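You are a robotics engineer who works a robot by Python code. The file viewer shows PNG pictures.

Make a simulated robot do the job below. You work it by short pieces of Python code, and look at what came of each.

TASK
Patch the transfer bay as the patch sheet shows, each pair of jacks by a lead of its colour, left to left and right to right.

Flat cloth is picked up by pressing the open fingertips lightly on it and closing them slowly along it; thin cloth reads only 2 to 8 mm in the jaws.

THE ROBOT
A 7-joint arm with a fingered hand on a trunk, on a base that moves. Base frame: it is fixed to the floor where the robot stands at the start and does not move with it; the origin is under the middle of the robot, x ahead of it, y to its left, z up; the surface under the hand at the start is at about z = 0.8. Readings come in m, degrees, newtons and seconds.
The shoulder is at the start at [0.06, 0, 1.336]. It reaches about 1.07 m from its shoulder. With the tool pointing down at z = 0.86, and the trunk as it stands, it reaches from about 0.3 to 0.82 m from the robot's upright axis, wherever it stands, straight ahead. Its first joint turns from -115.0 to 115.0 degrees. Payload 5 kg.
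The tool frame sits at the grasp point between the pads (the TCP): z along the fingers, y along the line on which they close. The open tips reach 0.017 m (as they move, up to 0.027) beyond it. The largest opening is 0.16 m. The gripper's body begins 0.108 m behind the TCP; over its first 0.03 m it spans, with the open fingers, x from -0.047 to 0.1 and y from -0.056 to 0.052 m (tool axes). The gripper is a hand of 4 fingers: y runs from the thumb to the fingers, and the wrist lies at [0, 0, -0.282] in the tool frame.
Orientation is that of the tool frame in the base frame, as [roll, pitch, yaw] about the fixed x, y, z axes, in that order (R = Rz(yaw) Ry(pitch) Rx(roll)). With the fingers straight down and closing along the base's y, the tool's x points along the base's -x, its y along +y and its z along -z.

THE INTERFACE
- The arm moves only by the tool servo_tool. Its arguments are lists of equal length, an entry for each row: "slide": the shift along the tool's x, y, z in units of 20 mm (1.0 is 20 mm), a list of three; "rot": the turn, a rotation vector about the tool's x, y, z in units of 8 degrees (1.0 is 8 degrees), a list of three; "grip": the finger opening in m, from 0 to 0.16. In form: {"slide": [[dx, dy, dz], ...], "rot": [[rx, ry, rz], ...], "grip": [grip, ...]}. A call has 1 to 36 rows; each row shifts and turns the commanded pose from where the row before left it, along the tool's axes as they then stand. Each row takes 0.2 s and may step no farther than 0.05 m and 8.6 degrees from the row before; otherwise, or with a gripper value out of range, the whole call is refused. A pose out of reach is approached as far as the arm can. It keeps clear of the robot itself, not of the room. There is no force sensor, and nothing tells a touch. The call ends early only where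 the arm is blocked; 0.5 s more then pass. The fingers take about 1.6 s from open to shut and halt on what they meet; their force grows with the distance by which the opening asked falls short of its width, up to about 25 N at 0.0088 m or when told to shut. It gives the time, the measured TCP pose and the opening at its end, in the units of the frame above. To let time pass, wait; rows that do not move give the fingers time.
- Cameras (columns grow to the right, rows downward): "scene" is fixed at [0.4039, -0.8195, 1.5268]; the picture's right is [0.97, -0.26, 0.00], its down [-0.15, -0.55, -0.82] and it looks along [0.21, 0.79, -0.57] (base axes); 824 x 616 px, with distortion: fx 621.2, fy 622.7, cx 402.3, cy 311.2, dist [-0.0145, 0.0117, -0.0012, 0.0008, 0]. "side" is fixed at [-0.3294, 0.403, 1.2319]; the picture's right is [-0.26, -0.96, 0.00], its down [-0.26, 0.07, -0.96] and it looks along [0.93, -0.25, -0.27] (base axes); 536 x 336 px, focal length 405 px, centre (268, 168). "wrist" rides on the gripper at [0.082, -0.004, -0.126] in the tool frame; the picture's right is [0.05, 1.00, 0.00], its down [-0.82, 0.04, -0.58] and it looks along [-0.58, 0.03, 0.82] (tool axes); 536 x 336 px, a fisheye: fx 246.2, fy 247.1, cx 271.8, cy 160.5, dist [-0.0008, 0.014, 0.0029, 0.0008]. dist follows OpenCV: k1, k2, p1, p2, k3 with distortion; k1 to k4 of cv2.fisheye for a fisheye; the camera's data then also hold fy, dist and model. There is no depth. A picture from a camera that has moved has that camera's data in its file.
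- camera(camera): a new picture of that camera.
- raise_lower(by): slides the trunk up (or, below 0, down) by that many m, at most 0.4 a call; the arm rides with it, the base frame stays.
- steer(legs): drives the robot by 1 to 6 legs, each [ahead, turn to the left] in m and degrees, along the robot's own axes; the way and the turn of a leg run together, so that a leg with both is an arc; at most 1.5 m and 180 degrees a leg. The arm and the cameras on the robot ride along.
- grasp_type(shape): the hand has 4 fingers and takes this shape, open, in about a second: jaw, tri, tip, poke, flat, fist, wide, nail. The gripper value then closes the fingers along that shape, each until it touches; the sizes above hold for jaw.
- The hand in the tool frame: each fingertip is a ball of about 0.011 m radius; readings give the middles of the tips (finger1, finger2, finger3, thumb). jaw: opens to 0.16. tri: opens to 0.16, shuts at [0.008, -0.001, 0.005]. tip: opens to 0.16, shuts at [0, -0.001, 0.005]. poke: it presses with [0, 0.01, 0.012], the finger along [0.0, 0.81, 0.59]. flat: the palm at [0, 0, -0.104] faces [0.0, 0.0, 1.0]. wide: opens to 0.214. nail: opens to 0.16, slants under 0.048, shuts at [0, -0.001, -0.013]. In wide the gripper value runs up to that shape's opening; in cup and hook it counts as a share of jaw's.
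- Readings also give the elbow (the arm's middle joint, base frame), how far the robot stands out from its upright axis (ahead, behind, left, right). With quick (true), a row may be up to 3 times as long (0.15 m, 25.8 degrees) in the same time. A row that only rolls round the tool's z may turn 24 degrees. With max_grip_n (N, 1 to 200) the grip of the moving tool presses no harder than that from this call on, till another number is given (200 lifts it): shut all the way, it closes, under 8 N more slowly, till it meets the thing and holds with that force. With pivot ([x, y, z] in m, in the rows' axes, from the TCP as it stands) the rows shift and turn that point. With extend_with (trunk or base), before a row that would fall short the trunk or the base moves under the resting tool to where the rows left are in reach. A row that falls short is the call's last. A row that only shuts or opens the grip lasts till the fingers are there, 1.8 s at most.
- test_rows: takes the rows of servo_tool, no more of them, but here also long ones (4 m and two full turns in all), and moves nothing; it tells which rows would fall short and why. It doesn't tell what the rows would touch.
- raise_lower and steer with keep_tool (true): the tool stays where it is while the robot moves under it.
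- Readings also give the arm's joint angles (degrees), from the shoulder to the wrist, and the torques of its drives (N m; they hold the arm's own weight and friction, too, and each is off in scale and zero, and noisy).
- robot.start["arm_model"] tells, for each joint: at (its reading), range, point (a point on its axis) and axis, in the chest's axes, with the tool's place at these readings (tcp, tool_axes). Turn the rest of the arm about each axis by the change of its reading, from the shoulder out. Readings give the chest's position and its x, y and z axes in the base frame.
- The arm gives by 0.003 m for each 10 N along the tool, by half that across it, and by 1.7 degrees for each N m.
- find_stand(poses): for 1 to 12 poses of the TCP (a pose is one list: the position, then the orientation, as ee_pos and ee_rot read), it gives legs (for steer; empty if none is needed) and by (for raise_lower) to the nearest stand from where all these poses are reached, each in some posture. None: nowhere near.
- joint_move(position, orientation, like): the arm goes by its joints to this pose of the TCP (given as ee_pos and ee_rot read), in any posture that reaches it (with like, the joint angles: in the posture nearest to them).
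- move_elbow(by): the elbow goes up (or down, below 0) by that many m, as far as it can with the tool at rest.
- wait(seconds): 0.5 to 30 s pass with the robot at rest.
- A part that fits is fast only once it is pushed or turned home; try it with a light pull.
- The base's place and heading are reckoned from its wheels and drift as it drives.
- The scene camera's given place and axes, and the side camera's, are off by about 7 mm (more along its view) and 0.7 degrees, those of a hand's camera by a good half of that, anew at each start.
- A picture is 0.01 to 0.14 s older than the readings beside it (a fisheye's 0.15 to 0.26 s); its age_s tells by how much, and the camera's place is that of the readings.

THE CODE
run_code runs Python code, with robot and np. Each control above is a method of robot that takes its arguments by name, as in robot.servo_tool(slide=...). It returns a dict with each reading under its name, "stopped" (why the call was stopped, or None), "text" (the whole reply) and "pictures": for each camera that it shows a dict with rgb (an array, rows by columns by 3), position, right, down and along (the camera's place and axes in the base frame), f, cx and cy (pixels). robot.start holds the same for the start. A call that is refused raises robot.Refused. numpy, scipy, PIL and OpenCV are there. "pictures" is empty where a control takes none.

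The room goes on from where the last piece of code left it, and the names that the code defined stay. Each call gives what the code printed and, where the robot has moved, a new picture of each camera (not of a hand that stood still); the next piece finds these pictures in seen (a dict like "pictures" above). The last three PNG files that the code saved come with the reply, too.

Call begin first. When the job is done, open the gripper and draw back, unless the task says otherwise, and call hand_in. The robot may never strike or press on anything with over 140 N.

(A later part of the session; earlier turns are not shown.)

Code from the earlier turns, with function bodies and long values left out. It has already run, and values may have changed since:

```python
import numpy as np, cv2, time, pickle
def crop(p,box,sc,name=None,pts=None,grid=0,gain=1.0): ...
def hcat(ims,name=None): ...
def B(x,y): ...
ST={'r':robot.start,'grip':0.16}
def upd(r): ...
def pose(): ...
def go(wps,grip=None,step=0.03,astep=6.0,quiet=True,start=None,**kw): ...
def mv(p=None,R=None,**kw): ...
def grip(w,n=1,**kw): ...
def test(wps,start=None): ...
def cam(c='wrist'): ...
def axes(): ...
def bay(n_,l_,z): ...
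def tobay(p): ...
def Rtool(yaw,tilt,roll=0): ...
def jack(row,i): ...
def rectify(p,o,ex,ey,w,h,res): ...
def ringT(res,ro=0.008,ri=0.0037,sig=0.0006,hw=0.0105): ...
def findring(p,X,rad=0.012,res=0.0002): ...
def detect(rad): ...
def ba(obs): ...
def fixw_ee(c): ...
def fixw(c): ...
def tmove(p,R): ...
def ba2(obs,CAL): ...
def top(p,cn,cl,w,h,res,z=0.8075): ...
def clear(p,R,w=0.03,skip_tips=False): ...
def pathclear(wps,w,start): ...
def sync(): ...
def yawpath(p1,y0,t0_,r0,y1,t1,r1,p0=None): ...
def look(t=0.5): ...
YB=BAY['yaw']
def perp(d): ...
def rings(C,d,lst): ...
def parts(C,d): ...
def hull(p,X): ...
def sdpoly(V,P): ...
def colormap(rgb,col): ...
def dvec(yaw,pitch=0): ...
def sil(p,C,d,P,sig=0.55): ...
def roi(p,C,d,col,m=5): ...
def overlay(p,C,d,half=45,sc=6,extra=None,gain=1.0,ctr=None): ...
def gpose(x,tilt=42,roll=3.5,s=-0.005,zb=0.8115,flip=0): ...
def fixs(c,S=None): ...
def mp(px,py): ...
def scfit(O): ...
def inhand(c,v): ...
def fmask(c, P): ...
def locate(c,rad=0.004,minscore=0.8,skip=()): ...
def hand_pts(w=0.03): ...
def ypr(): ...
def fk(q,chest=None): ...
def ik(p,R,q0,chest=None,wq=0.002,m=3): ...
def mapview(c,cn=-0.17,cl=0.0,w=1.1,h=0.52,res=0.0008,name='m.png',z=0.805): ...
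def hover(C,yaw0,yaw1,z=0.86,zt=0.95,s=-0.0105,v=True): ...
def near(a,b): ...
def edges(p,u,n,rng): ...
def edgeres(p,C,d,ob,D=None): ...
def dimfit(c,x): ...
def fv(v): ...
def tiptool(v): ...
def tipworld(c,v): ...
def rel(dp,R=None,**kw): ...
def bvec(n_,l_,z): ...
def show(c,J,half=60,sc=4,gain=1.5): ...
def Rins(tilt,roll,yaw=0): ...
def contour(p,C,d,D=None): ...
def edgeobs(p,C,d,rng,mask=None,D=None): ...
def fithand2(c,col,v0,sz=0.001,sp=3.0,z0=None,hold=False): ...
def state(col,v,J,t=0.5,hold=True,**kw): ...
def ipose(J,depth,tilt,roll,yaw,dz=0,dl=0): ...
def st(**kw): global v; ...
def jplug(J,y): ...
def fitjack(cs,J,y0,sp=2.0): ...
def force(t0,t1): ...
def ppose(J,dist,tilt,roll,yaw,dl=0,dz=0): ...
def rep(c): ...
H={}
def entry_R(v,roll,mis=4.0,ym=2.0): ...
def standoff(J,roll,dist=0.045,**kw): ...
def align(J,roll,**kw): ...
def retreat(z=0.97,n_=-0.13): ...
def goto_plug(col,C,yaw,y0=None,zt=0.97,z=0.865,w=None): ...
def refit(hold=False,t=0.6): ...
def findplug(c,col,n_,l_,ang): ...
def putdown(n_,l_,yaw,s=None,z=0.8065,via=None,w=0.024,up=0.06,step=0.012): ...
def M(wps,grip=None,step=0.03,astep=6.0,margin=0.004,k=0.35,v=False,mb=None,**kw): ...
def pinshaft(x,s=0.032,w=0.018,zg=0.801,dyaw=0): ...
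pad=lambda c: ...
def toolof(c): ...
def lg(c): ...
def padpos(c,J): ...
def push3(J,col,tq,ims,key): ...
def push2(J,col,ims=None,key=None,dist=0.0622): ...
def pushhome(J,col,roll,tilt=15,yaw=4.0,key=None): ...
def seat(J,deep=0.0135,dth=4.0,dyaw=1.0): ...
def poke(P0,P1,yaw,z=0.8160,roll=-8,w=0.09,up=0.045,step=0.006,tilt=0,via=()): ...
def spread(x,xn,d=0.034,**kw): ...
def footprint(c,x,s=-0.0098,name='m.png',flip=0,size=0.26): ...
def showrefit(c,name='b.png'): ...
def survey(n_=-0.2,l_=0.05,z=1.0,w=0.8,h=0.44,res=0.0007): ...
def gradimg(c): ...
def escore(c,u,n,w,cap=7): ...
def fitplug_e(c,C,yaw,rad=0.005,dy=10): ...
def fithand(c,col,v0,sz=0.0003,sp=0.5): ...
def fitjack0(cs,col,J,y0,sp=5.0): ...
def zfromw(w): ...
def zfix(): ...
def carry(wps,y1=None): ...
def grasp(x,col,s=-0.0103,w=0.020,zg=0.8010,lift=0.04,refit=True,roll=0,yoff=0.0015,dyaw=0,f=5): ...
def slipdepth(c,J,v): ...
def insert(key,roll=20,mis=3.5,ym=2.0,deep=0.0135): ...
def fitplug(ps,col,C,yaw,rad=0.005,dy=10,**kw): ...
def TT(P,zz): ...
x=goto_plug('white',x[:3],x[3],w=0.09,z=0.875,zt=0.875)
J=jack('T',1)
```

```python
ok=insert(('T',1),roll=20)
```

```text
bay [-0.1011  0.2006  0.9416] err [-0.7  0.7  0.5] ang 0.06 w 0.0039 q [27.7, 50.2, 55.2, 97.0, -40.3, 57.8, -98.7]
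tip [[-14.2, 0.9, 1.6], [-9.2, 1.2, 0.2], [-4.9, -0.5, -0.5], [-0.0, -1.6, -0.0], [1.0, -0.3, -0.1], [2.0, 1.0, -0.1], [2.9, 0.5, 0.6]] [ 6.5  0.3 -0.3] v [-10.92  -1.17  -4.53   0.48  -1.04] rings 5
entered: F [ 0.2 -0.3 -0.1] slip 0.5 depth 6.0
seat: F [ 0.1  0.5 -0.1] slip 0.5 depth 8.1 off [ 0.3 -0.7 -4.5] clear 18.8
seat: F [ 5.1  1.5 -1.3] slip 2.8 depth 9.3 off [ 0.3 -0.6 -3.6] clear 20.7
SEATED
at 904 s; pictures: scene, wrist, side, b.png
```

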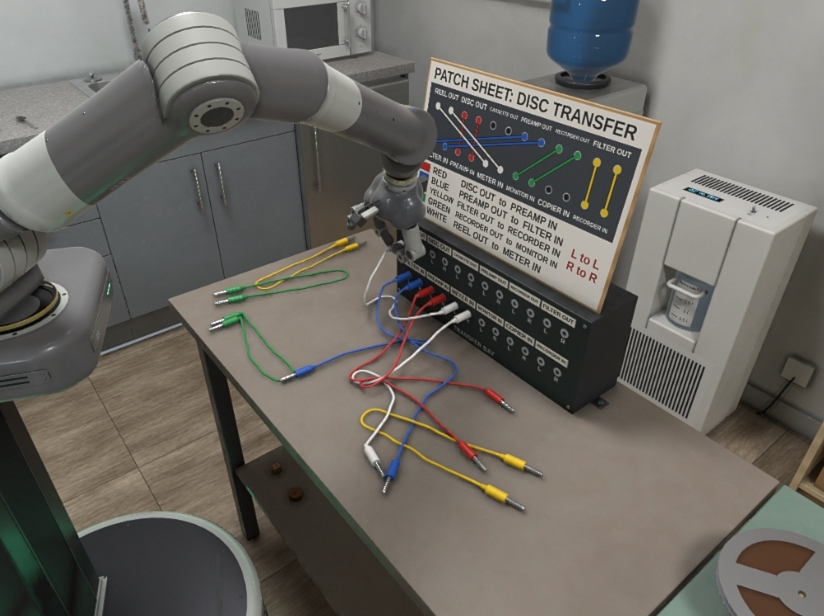

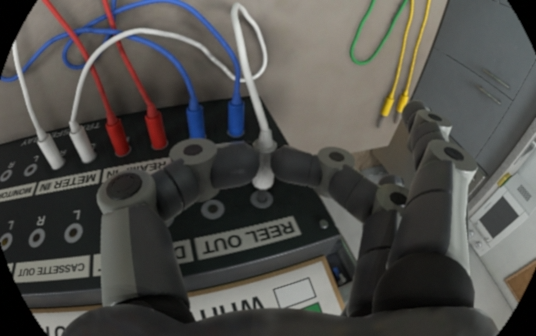

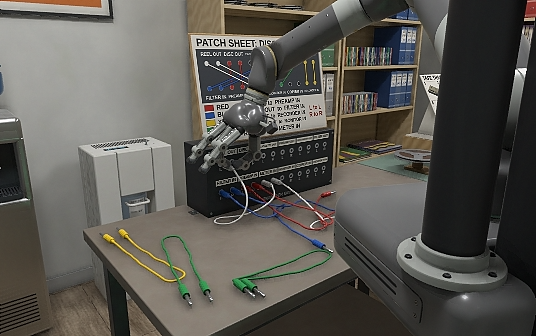

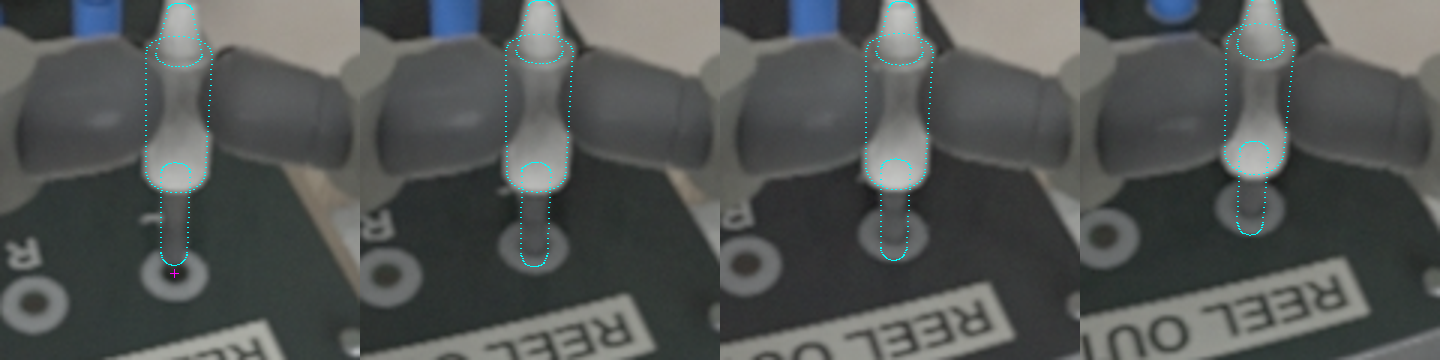

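```python
ok=pushhome(jack('T',1),'white',20,key=('T',1)); print(ok)
```

```text
released: depth 11.0 yaw 1.0 e 0.00
start: pad [-52.1  -0.2   0.1] F [ 2.3 -0.1  0.4] w 0.0036
push (pad,F,w) [(-49.6, 8.7, 0.0039), (-41.2, 7.6, 0.0039), (-39.0, 9.0, 0.004), (-38.3, 16.6, 0.0042), (-38.4, 20.0, 0.0043)] lat [-0.4 -0.4]
final depth 28.0 e 0.00
True
at 925 s; pictures: scene, wrist, side, c.png
```

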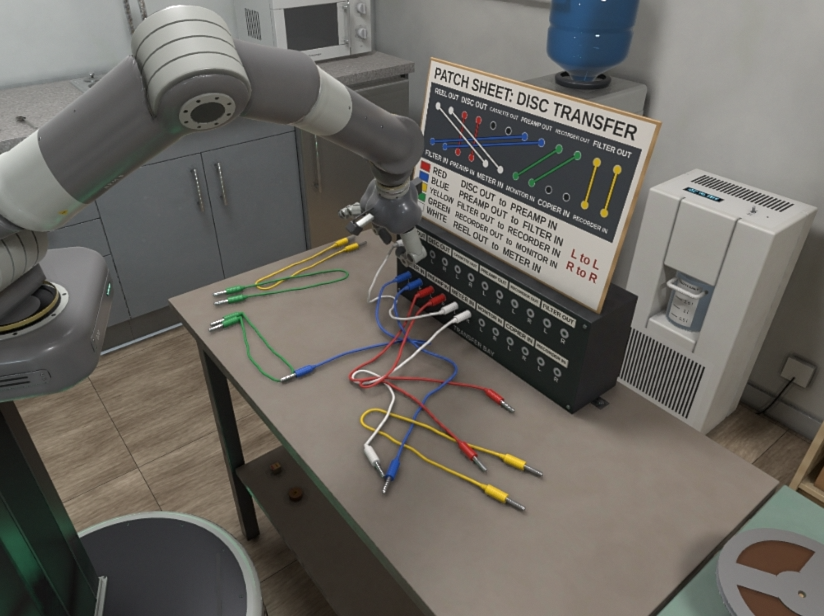

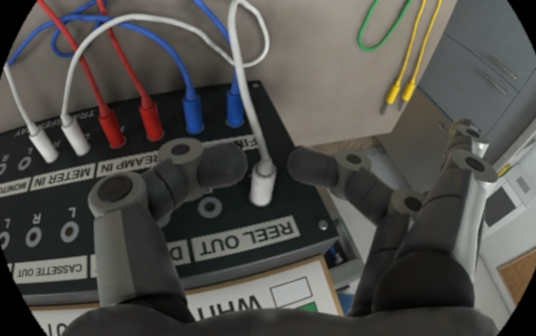

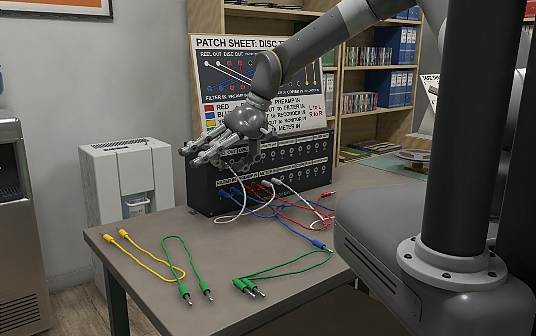

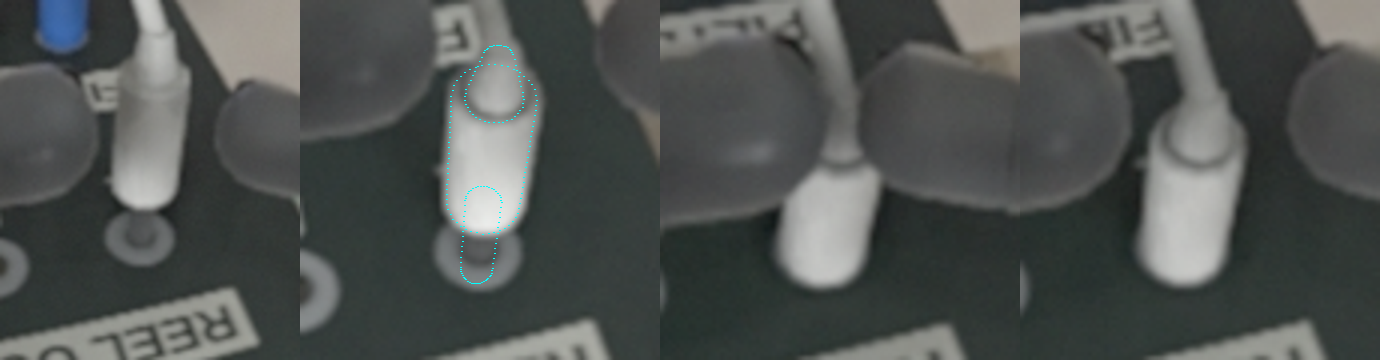

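```python
retreat(z=0.99)
c=survey(-0.25,-0.05,z=0.97,w=0.56,h=0.40,res=0.0005); cS=c
mapview(c,-0.22,-0.04,0.46,0.34,0.0004)
```

```text
at 935 s; pictures: scene, wrist, side, m.png
```

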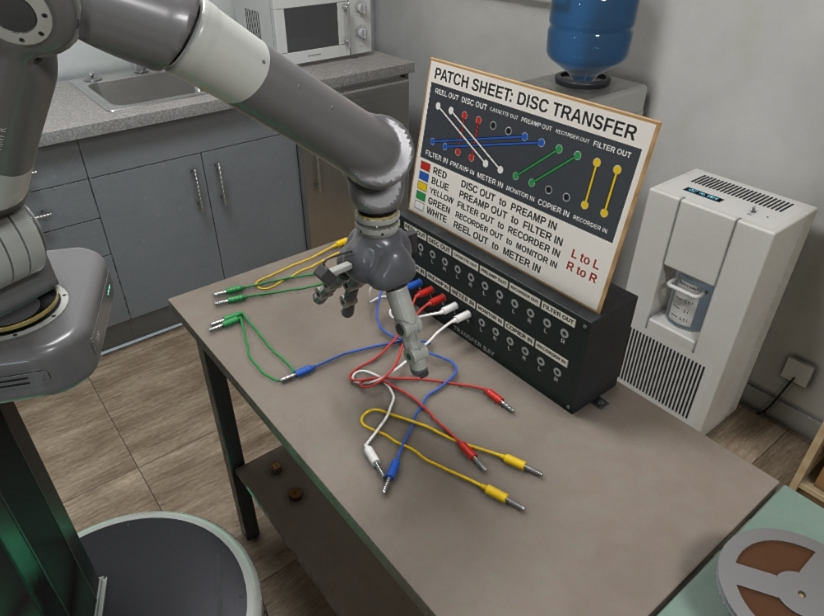

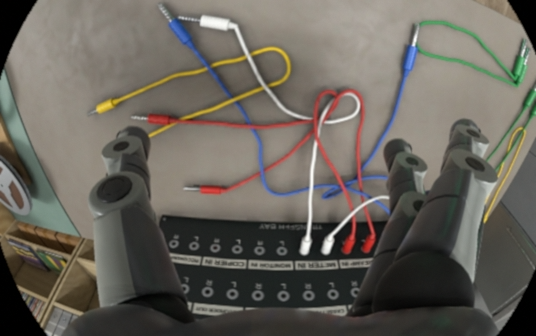

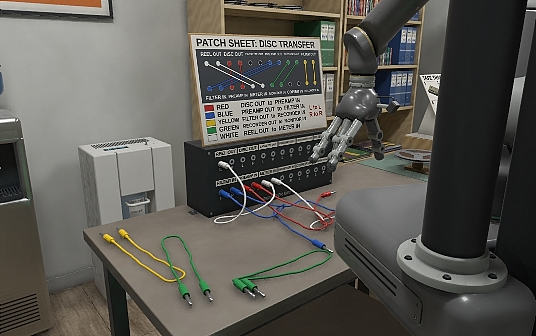

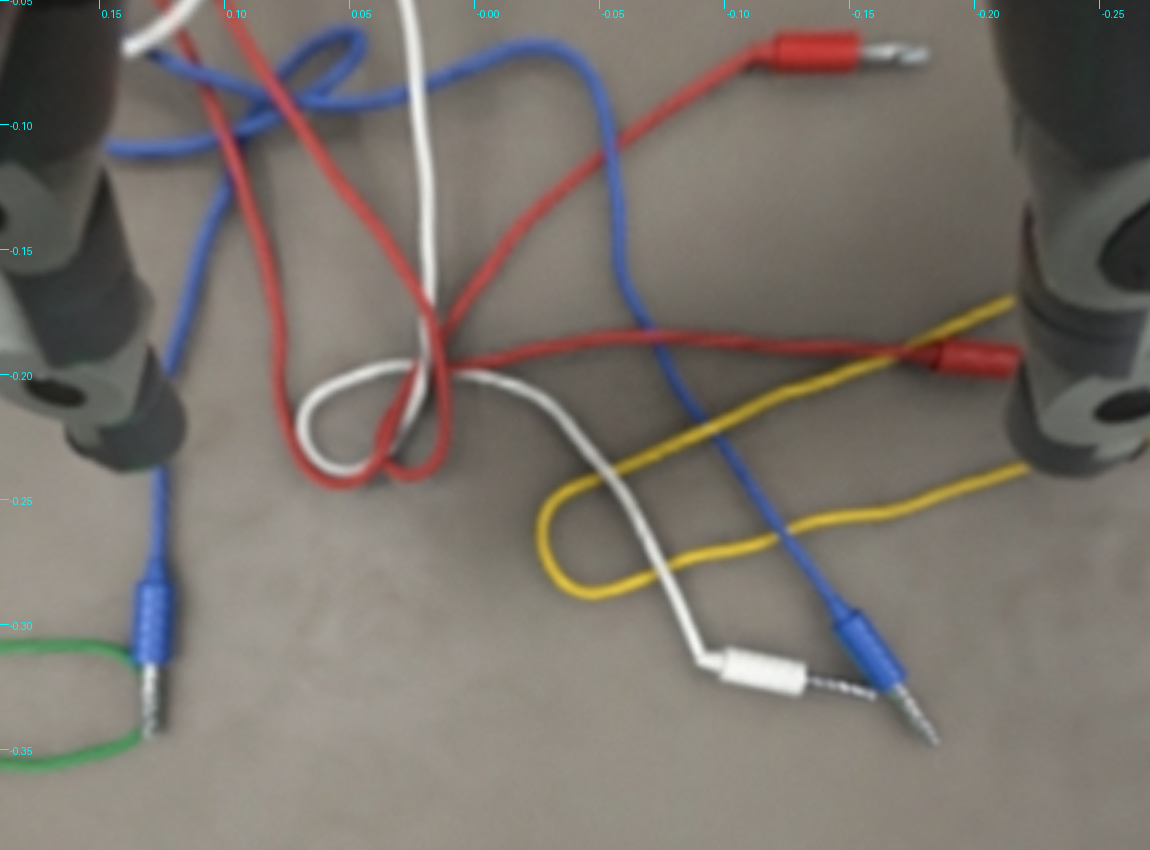

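```python
M([(bay(-0.17,0.03,0.90),Rtool(YB,0))],margin=0.004); c1=look(0.8)
a=mapview(c1,-0.205,0.02,0.14,0.12,0.0002,None)
M([(bay(-0.17,0.03,0.90),Rtool(YB,0))]+yawpath(bay(-0.20,-0.01,0.89),YB,0,0,-67,0,0,p0=bay(-0.17,0.03,0.90)),margin=0.004); H['yaw']=-67; c2=look(0.8)
b=mapview(c2,-0.205,0.02,0.14,0.12,0.0002,None)
hcat([a,b],'m.png')
```

```text
at 941 s; pictures: scene, wrist, side, m.png
```

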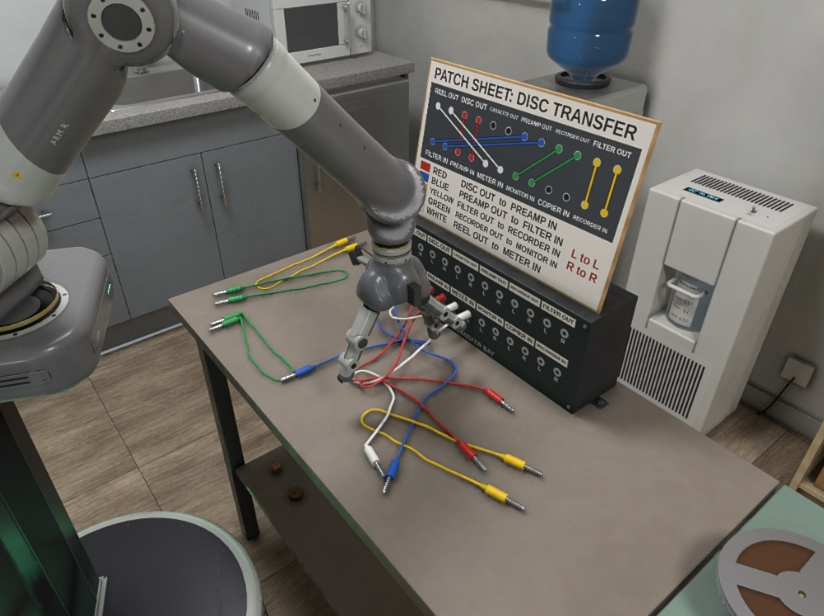

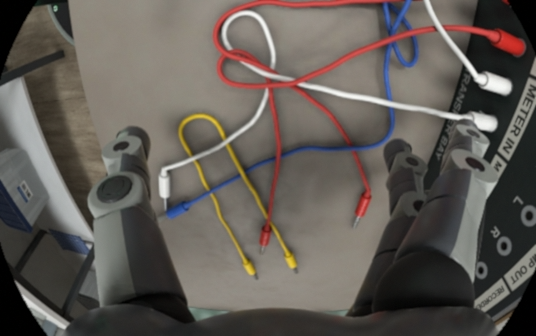

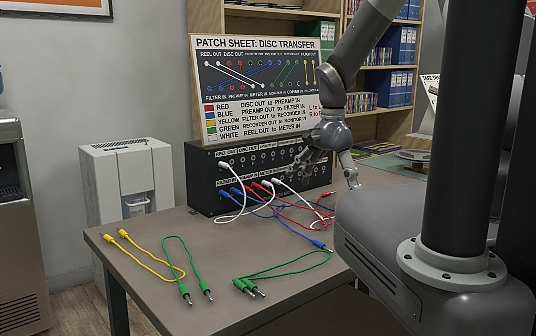

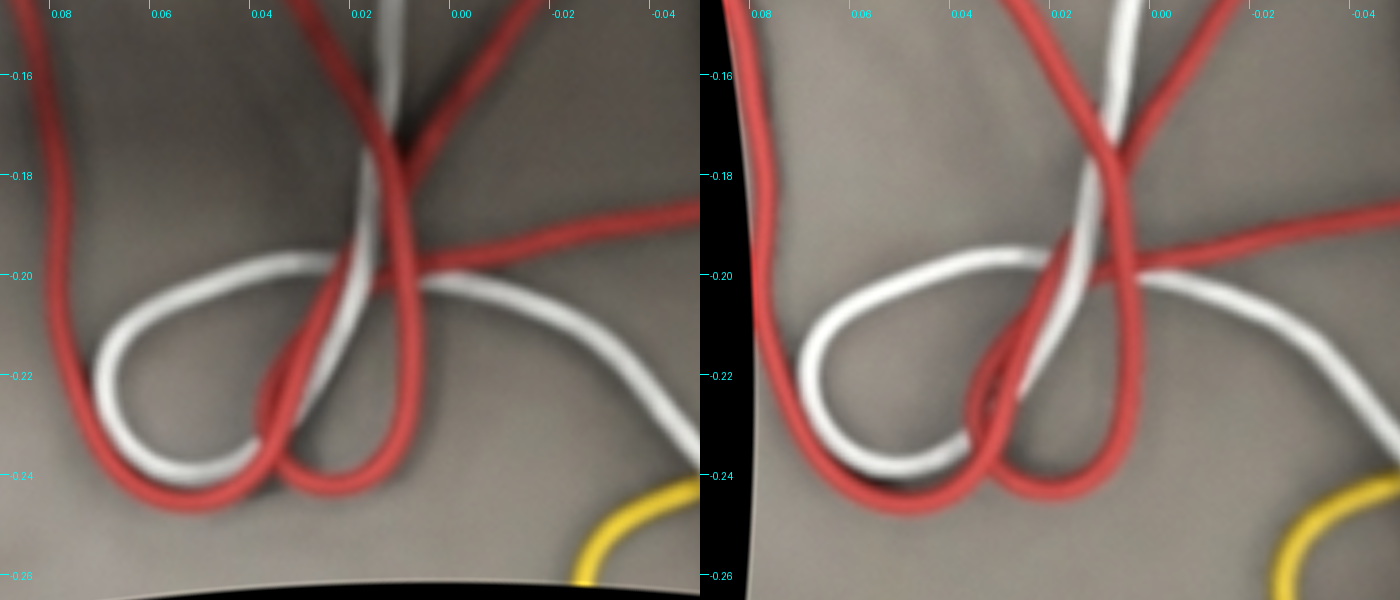

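```python
x=findplug(cS,'white',-0.3185,-0.115,-11)
x=goto_plug('white',x[:3],x[3],w=0.09,z=0.875,zt=0.90)
footprint(H['c'],x)
```

```text
white [-0.3183 -0.1146] yaw -78.7 e 0.01
bay [-0.315  -0.1014  0.8728] err [-0.1  3.1 -2.2] ang 0.14 w 0.0914 q [36.6, 34.5, 21.8, 113.5, -32.2, 41.7, -22.9]
white at [-0.3193 -0.115   0.8078] yaw -78.6 e 0.00
at 944 s; pictures: scene, wrist, side, m.png
```

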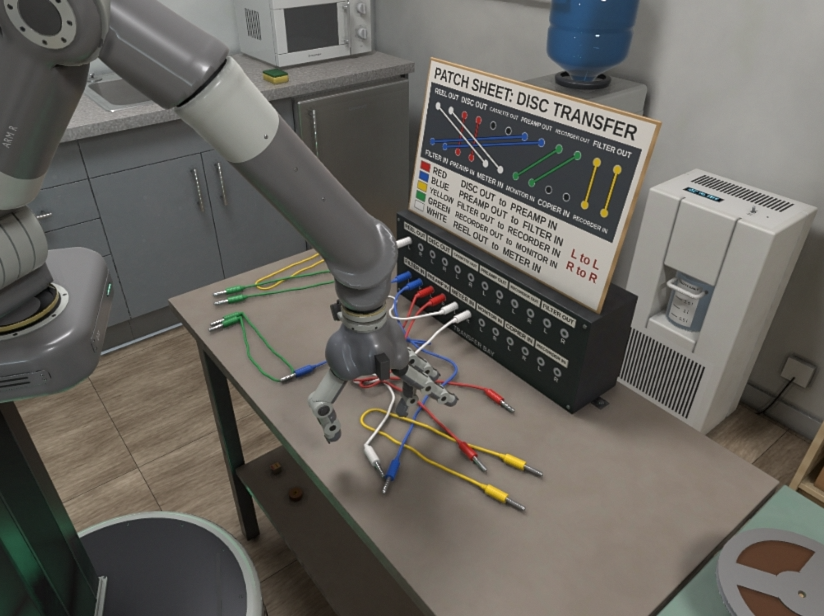

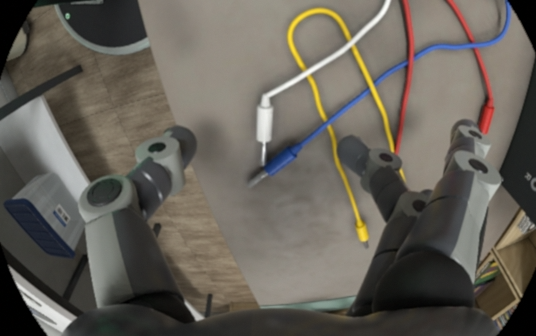

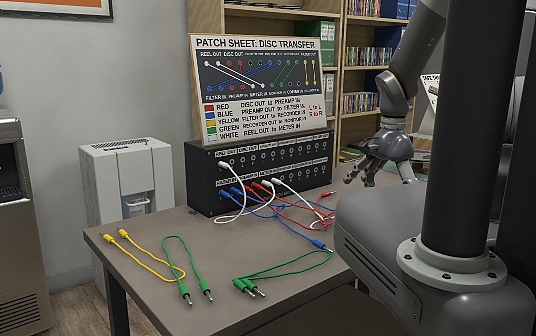

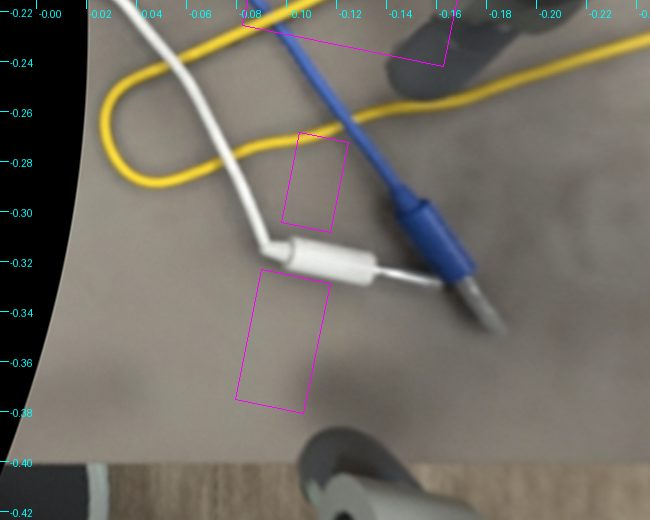

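```python
ok=grasp(x,'white')
```

```text
refit [ 0.3 -1.6] -0.1 0.01
z down 0.8007 shut 0.8042  w 0.0067 0.0067 z0 -5.6 q [35.7, 38.1, 19.9, 113.1, -32.2, 37.7, -21.6]
in hand [-11.32  -1.32  -5.58  -1.8   -0.15] tip [-56.5  -2.7  -5.5] 0.95
at 956 s; pictures: scene, wrist, side, a.png
```

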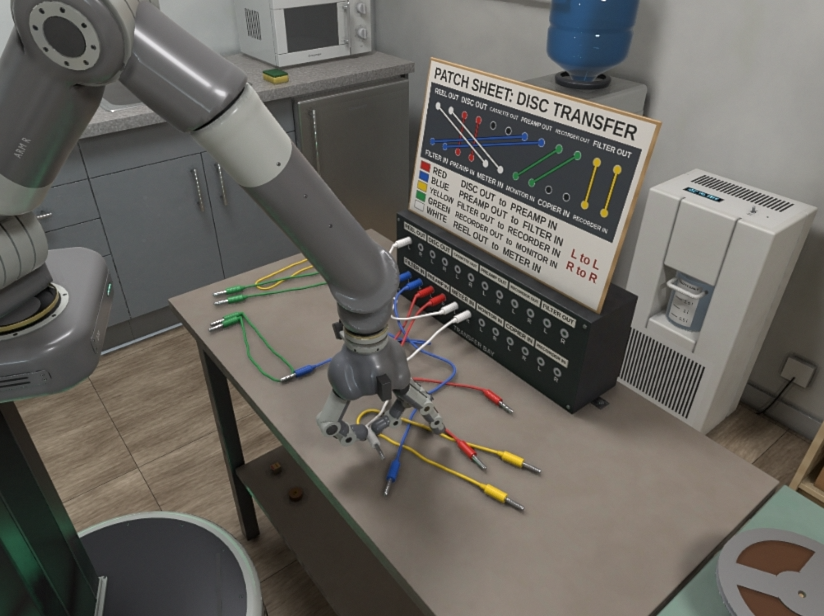

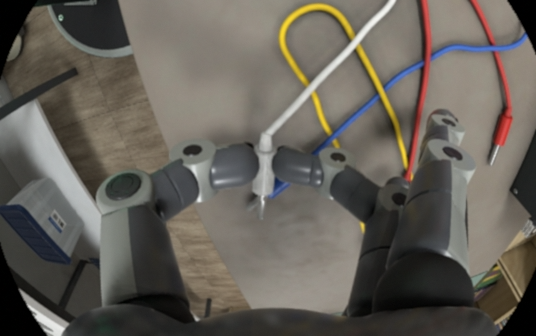

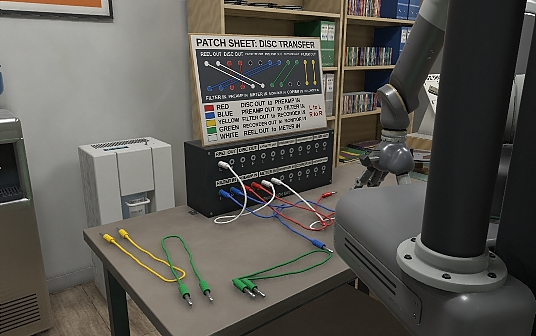

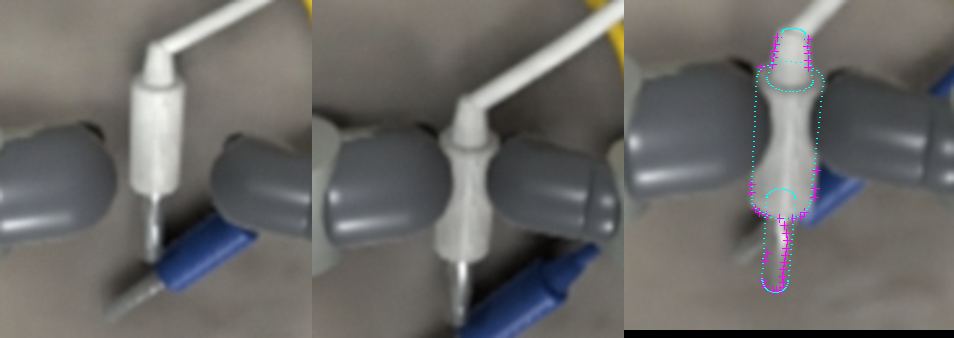

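```python
ok=carry([(-0.30,-0.06,0.90,-60),(-0.25,0.04,0.95,-20)])
```

```text
bay [-0.2491  0.0407  0.9509] err [0.6 1.  0.9] ang 0.36 w 0.0047 q [34.5, 27.4, 40.9, 116.0, -39.0, 53.2, -63.1]
refit [-10.95  -0.77  -5.69  -0.59   0.11] tip [-56.1  -1.2  -5.8] e 0.82 w 0.0047
tip moved 1.6 mm
at 961 s; pictures: scene, wrist, side, d.png
```

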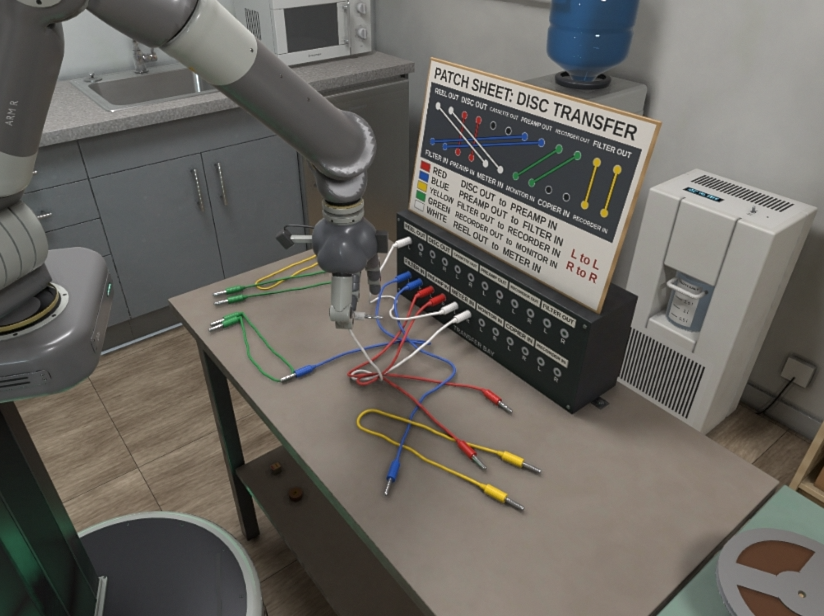

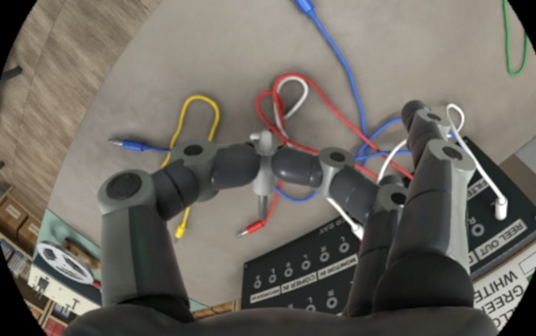

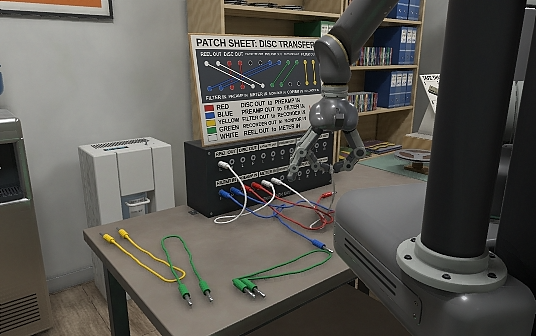

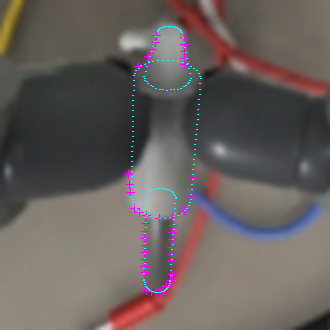

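```python
ok=carry([(-0.20,0.11,0.97,5),(-0.15,0.162,0.975,YB)])
crop(cam('scene'),(270,220,530,440),4,'s.png')
```

```text
bay [-0.1507  0.1626  0.9772] err [-0.9  0.3  2.2] ang 0.17 w 0.0047 q [19.9, 35.7, 47.4, 102.8, -49.1, 65.2, -90.0]
refit [-11.42  -0.57  -5.72  -0.55  -0.21] tip [-56.6  -1.   -5.6] e 1.24 w 0.0047
tip moved 1.0 mm
at 966 s; pictures: scene, wrist, side, d.png, s.png
```

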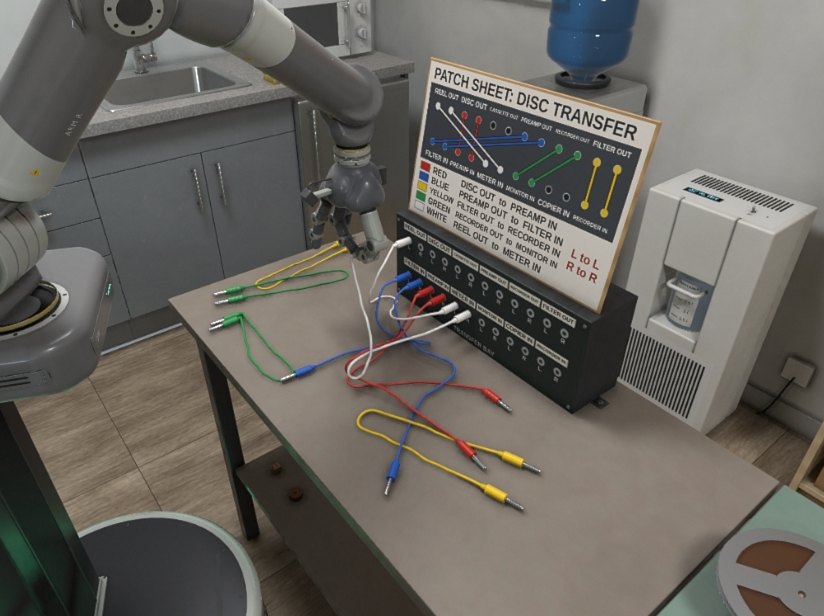

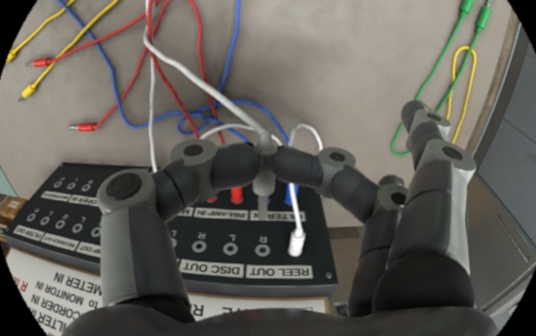

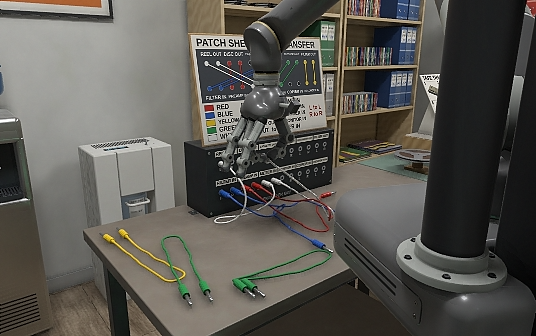

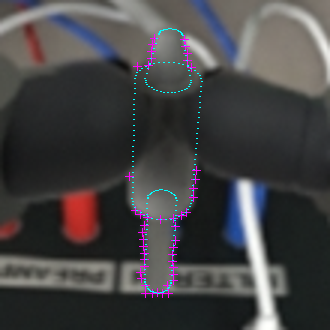

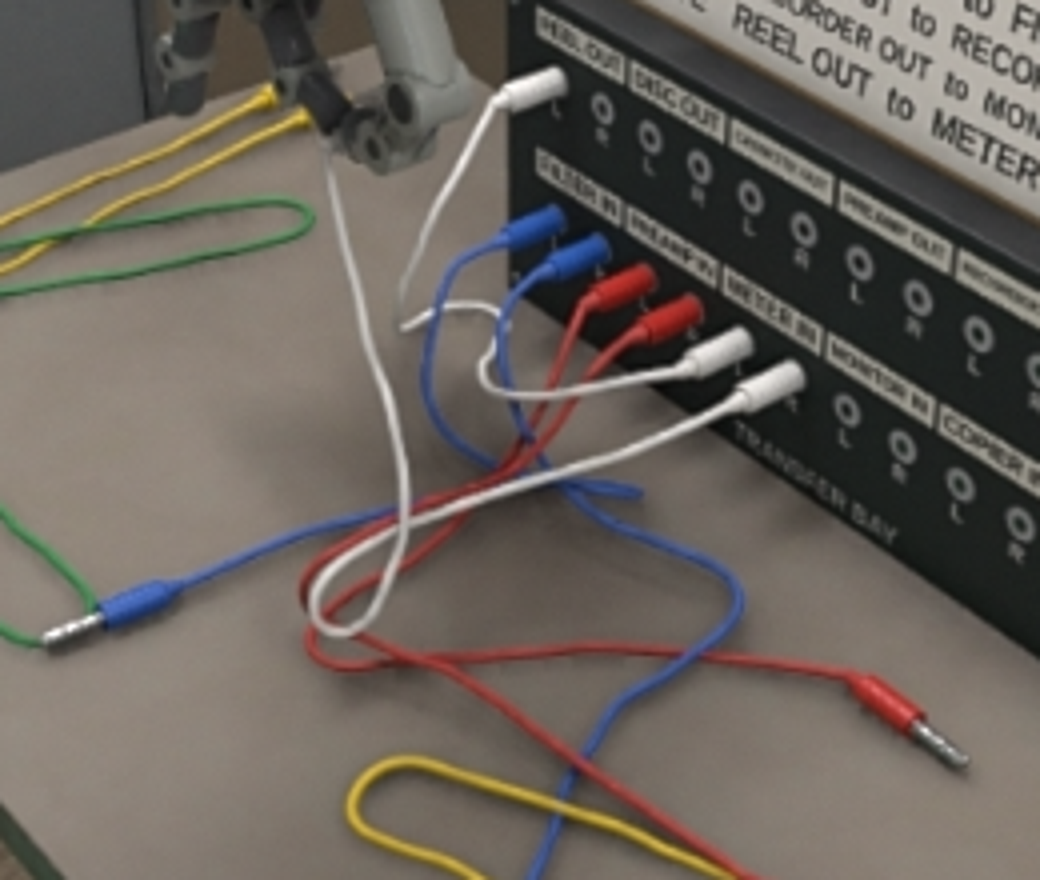

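```python
ok=insert(('T',2),roll=20)
```

```text
bay [-0.101   0.1638  0.9421] err [ 0.  -0.1  2. ] ang 0.09 w 0.0047 q [29.3, 51.3, 54.3, 94.0, -40.8, 61.9, -104.8]
tip [[-13.4, 1.4, 1.0], [-8.8, -0.4, -0.5], [-4.3, 0.1, -0.5], [-1.1, -0.2, -0.4], [2.1, -0.5, -0.5]] [ 7.4 -0.   0.3] v [-11.47  -0.87  -5.68  -0.21  -0.11] rings 6
entered: F [ 0.1 -0.3  0.5] slip 1.5 depth 5.9
seat: F [ 2.9 -0.5 -0.4] slip 0.5 depth 8.6 off [ 0.5 -1.2 -4. ] clear 10.4
seat: F [ 4.8  0.8 -1.6] slip 4.5 depth 8.7 off [ 0.4 -1.  -2.2] clear 8.1
SEATED
at 980 s; pictures: scene, wrist, side, b.png
```

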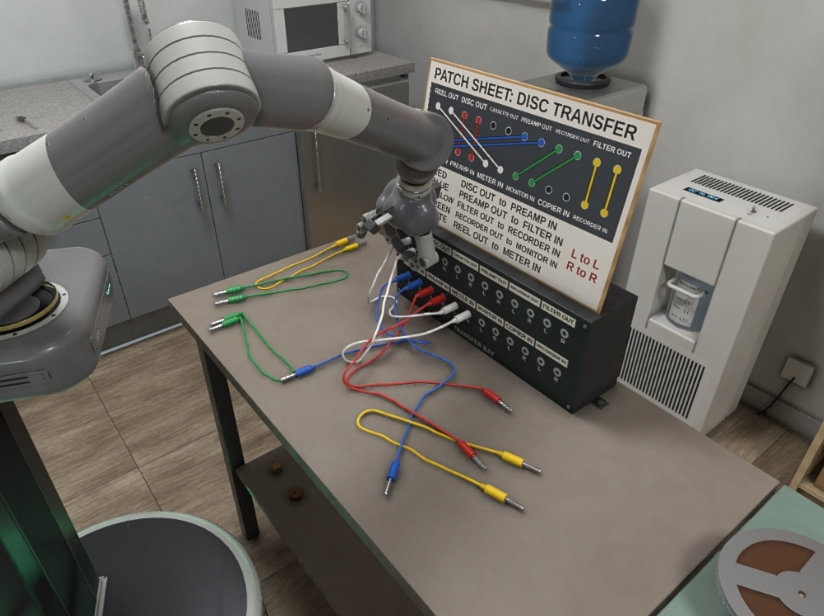

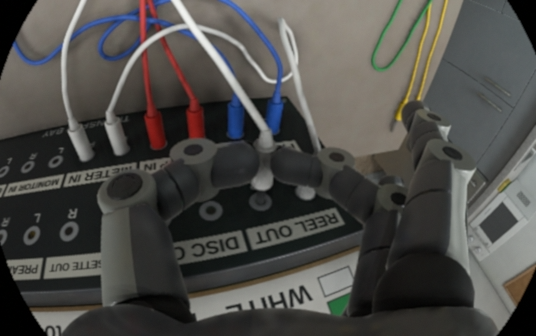

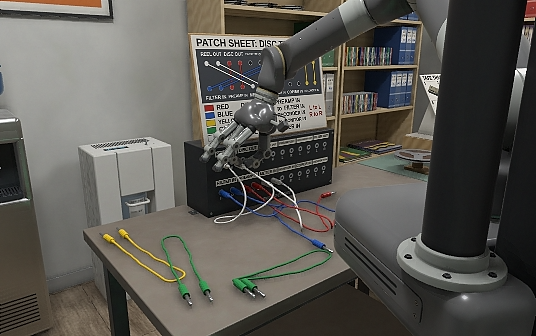

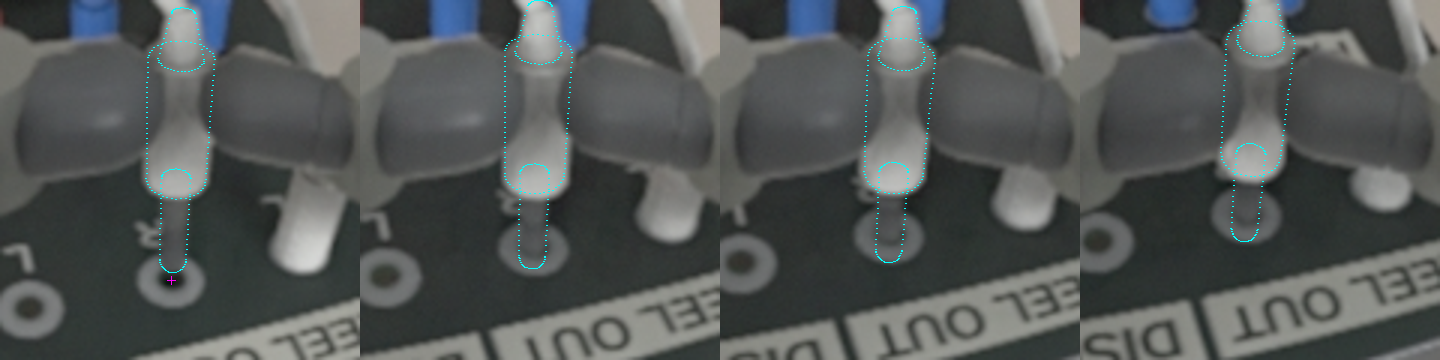

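```python
ok=pushhome(jack('T',2),'white',20,key=('T',2)); print(ok)
```

```text
released: depth 11.5 yaw -1.0 e 0.02
start: pad [-53.6   0.8   0.8] F [4.1 1.2 0.7] w 0.0031
push (pad,F,w) [(-49.6, 9.9, 0.0031), (-40.1, 7.3, 0.0032), (-38.6, 10.1, 0.003), (-38.1, 16.9, 0.0036), (-38.0, 22.5, 0.0037)] lat [-0.3 -0.6]
final depth 28.0 e 0.00
True
at 1002 s; pictures: scene, wrist, side, c.png
```

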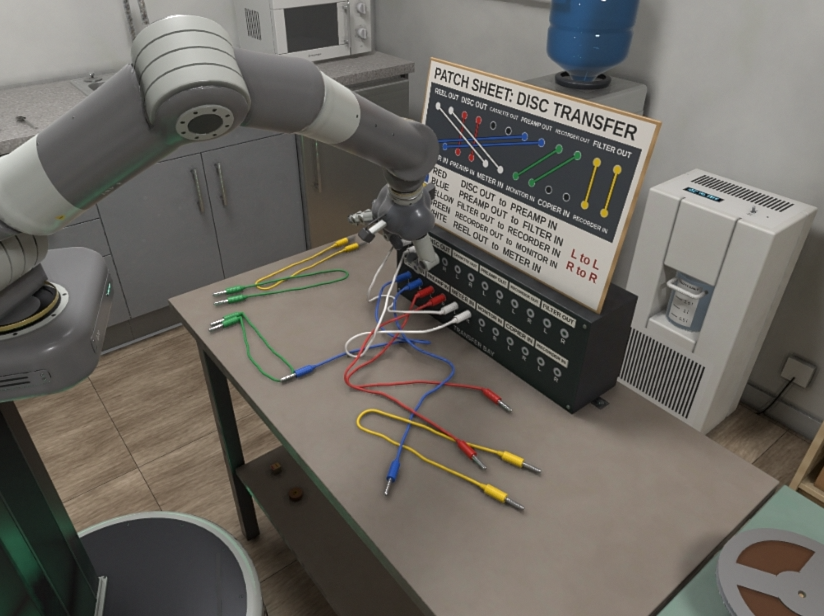

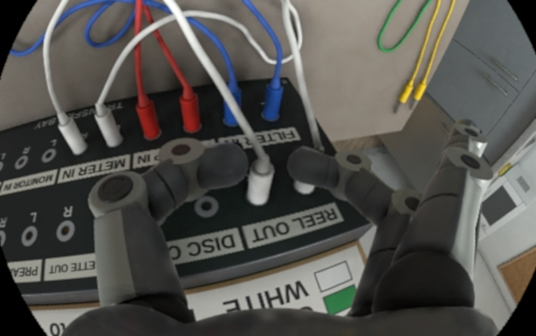

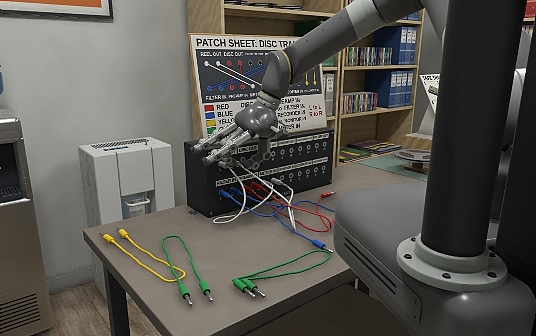

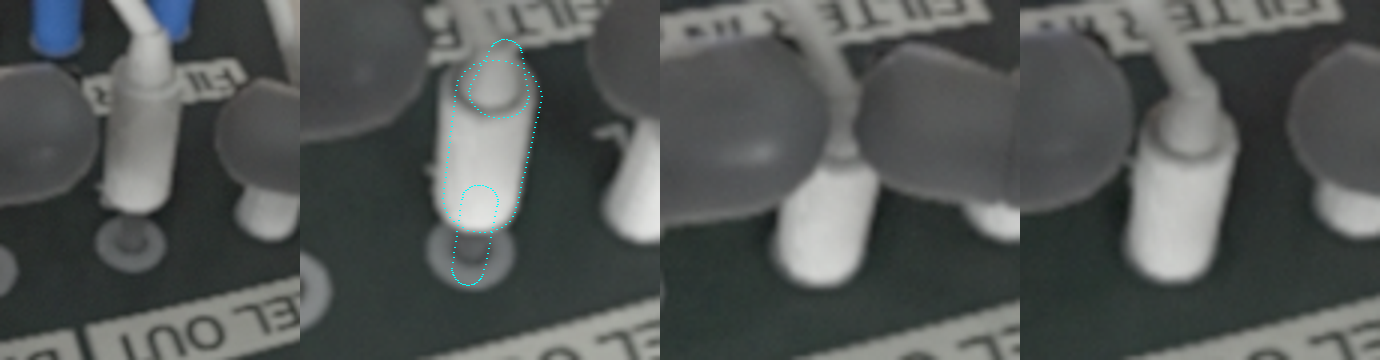

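```python
retreat(z=1.0)
c=survey(-0.22,0.0,z=1.0,w=0.56,h=0.40,res=0.0005); cS=c
mapview(c,-0.18,-0.02,0.46,0.34,0.0004)
crop(cam('scene'),(270,220,560,510),3.5,'s.png')
```

```text
at 1011 s; pictures: scene, wrist, side, m.png, s.png
```

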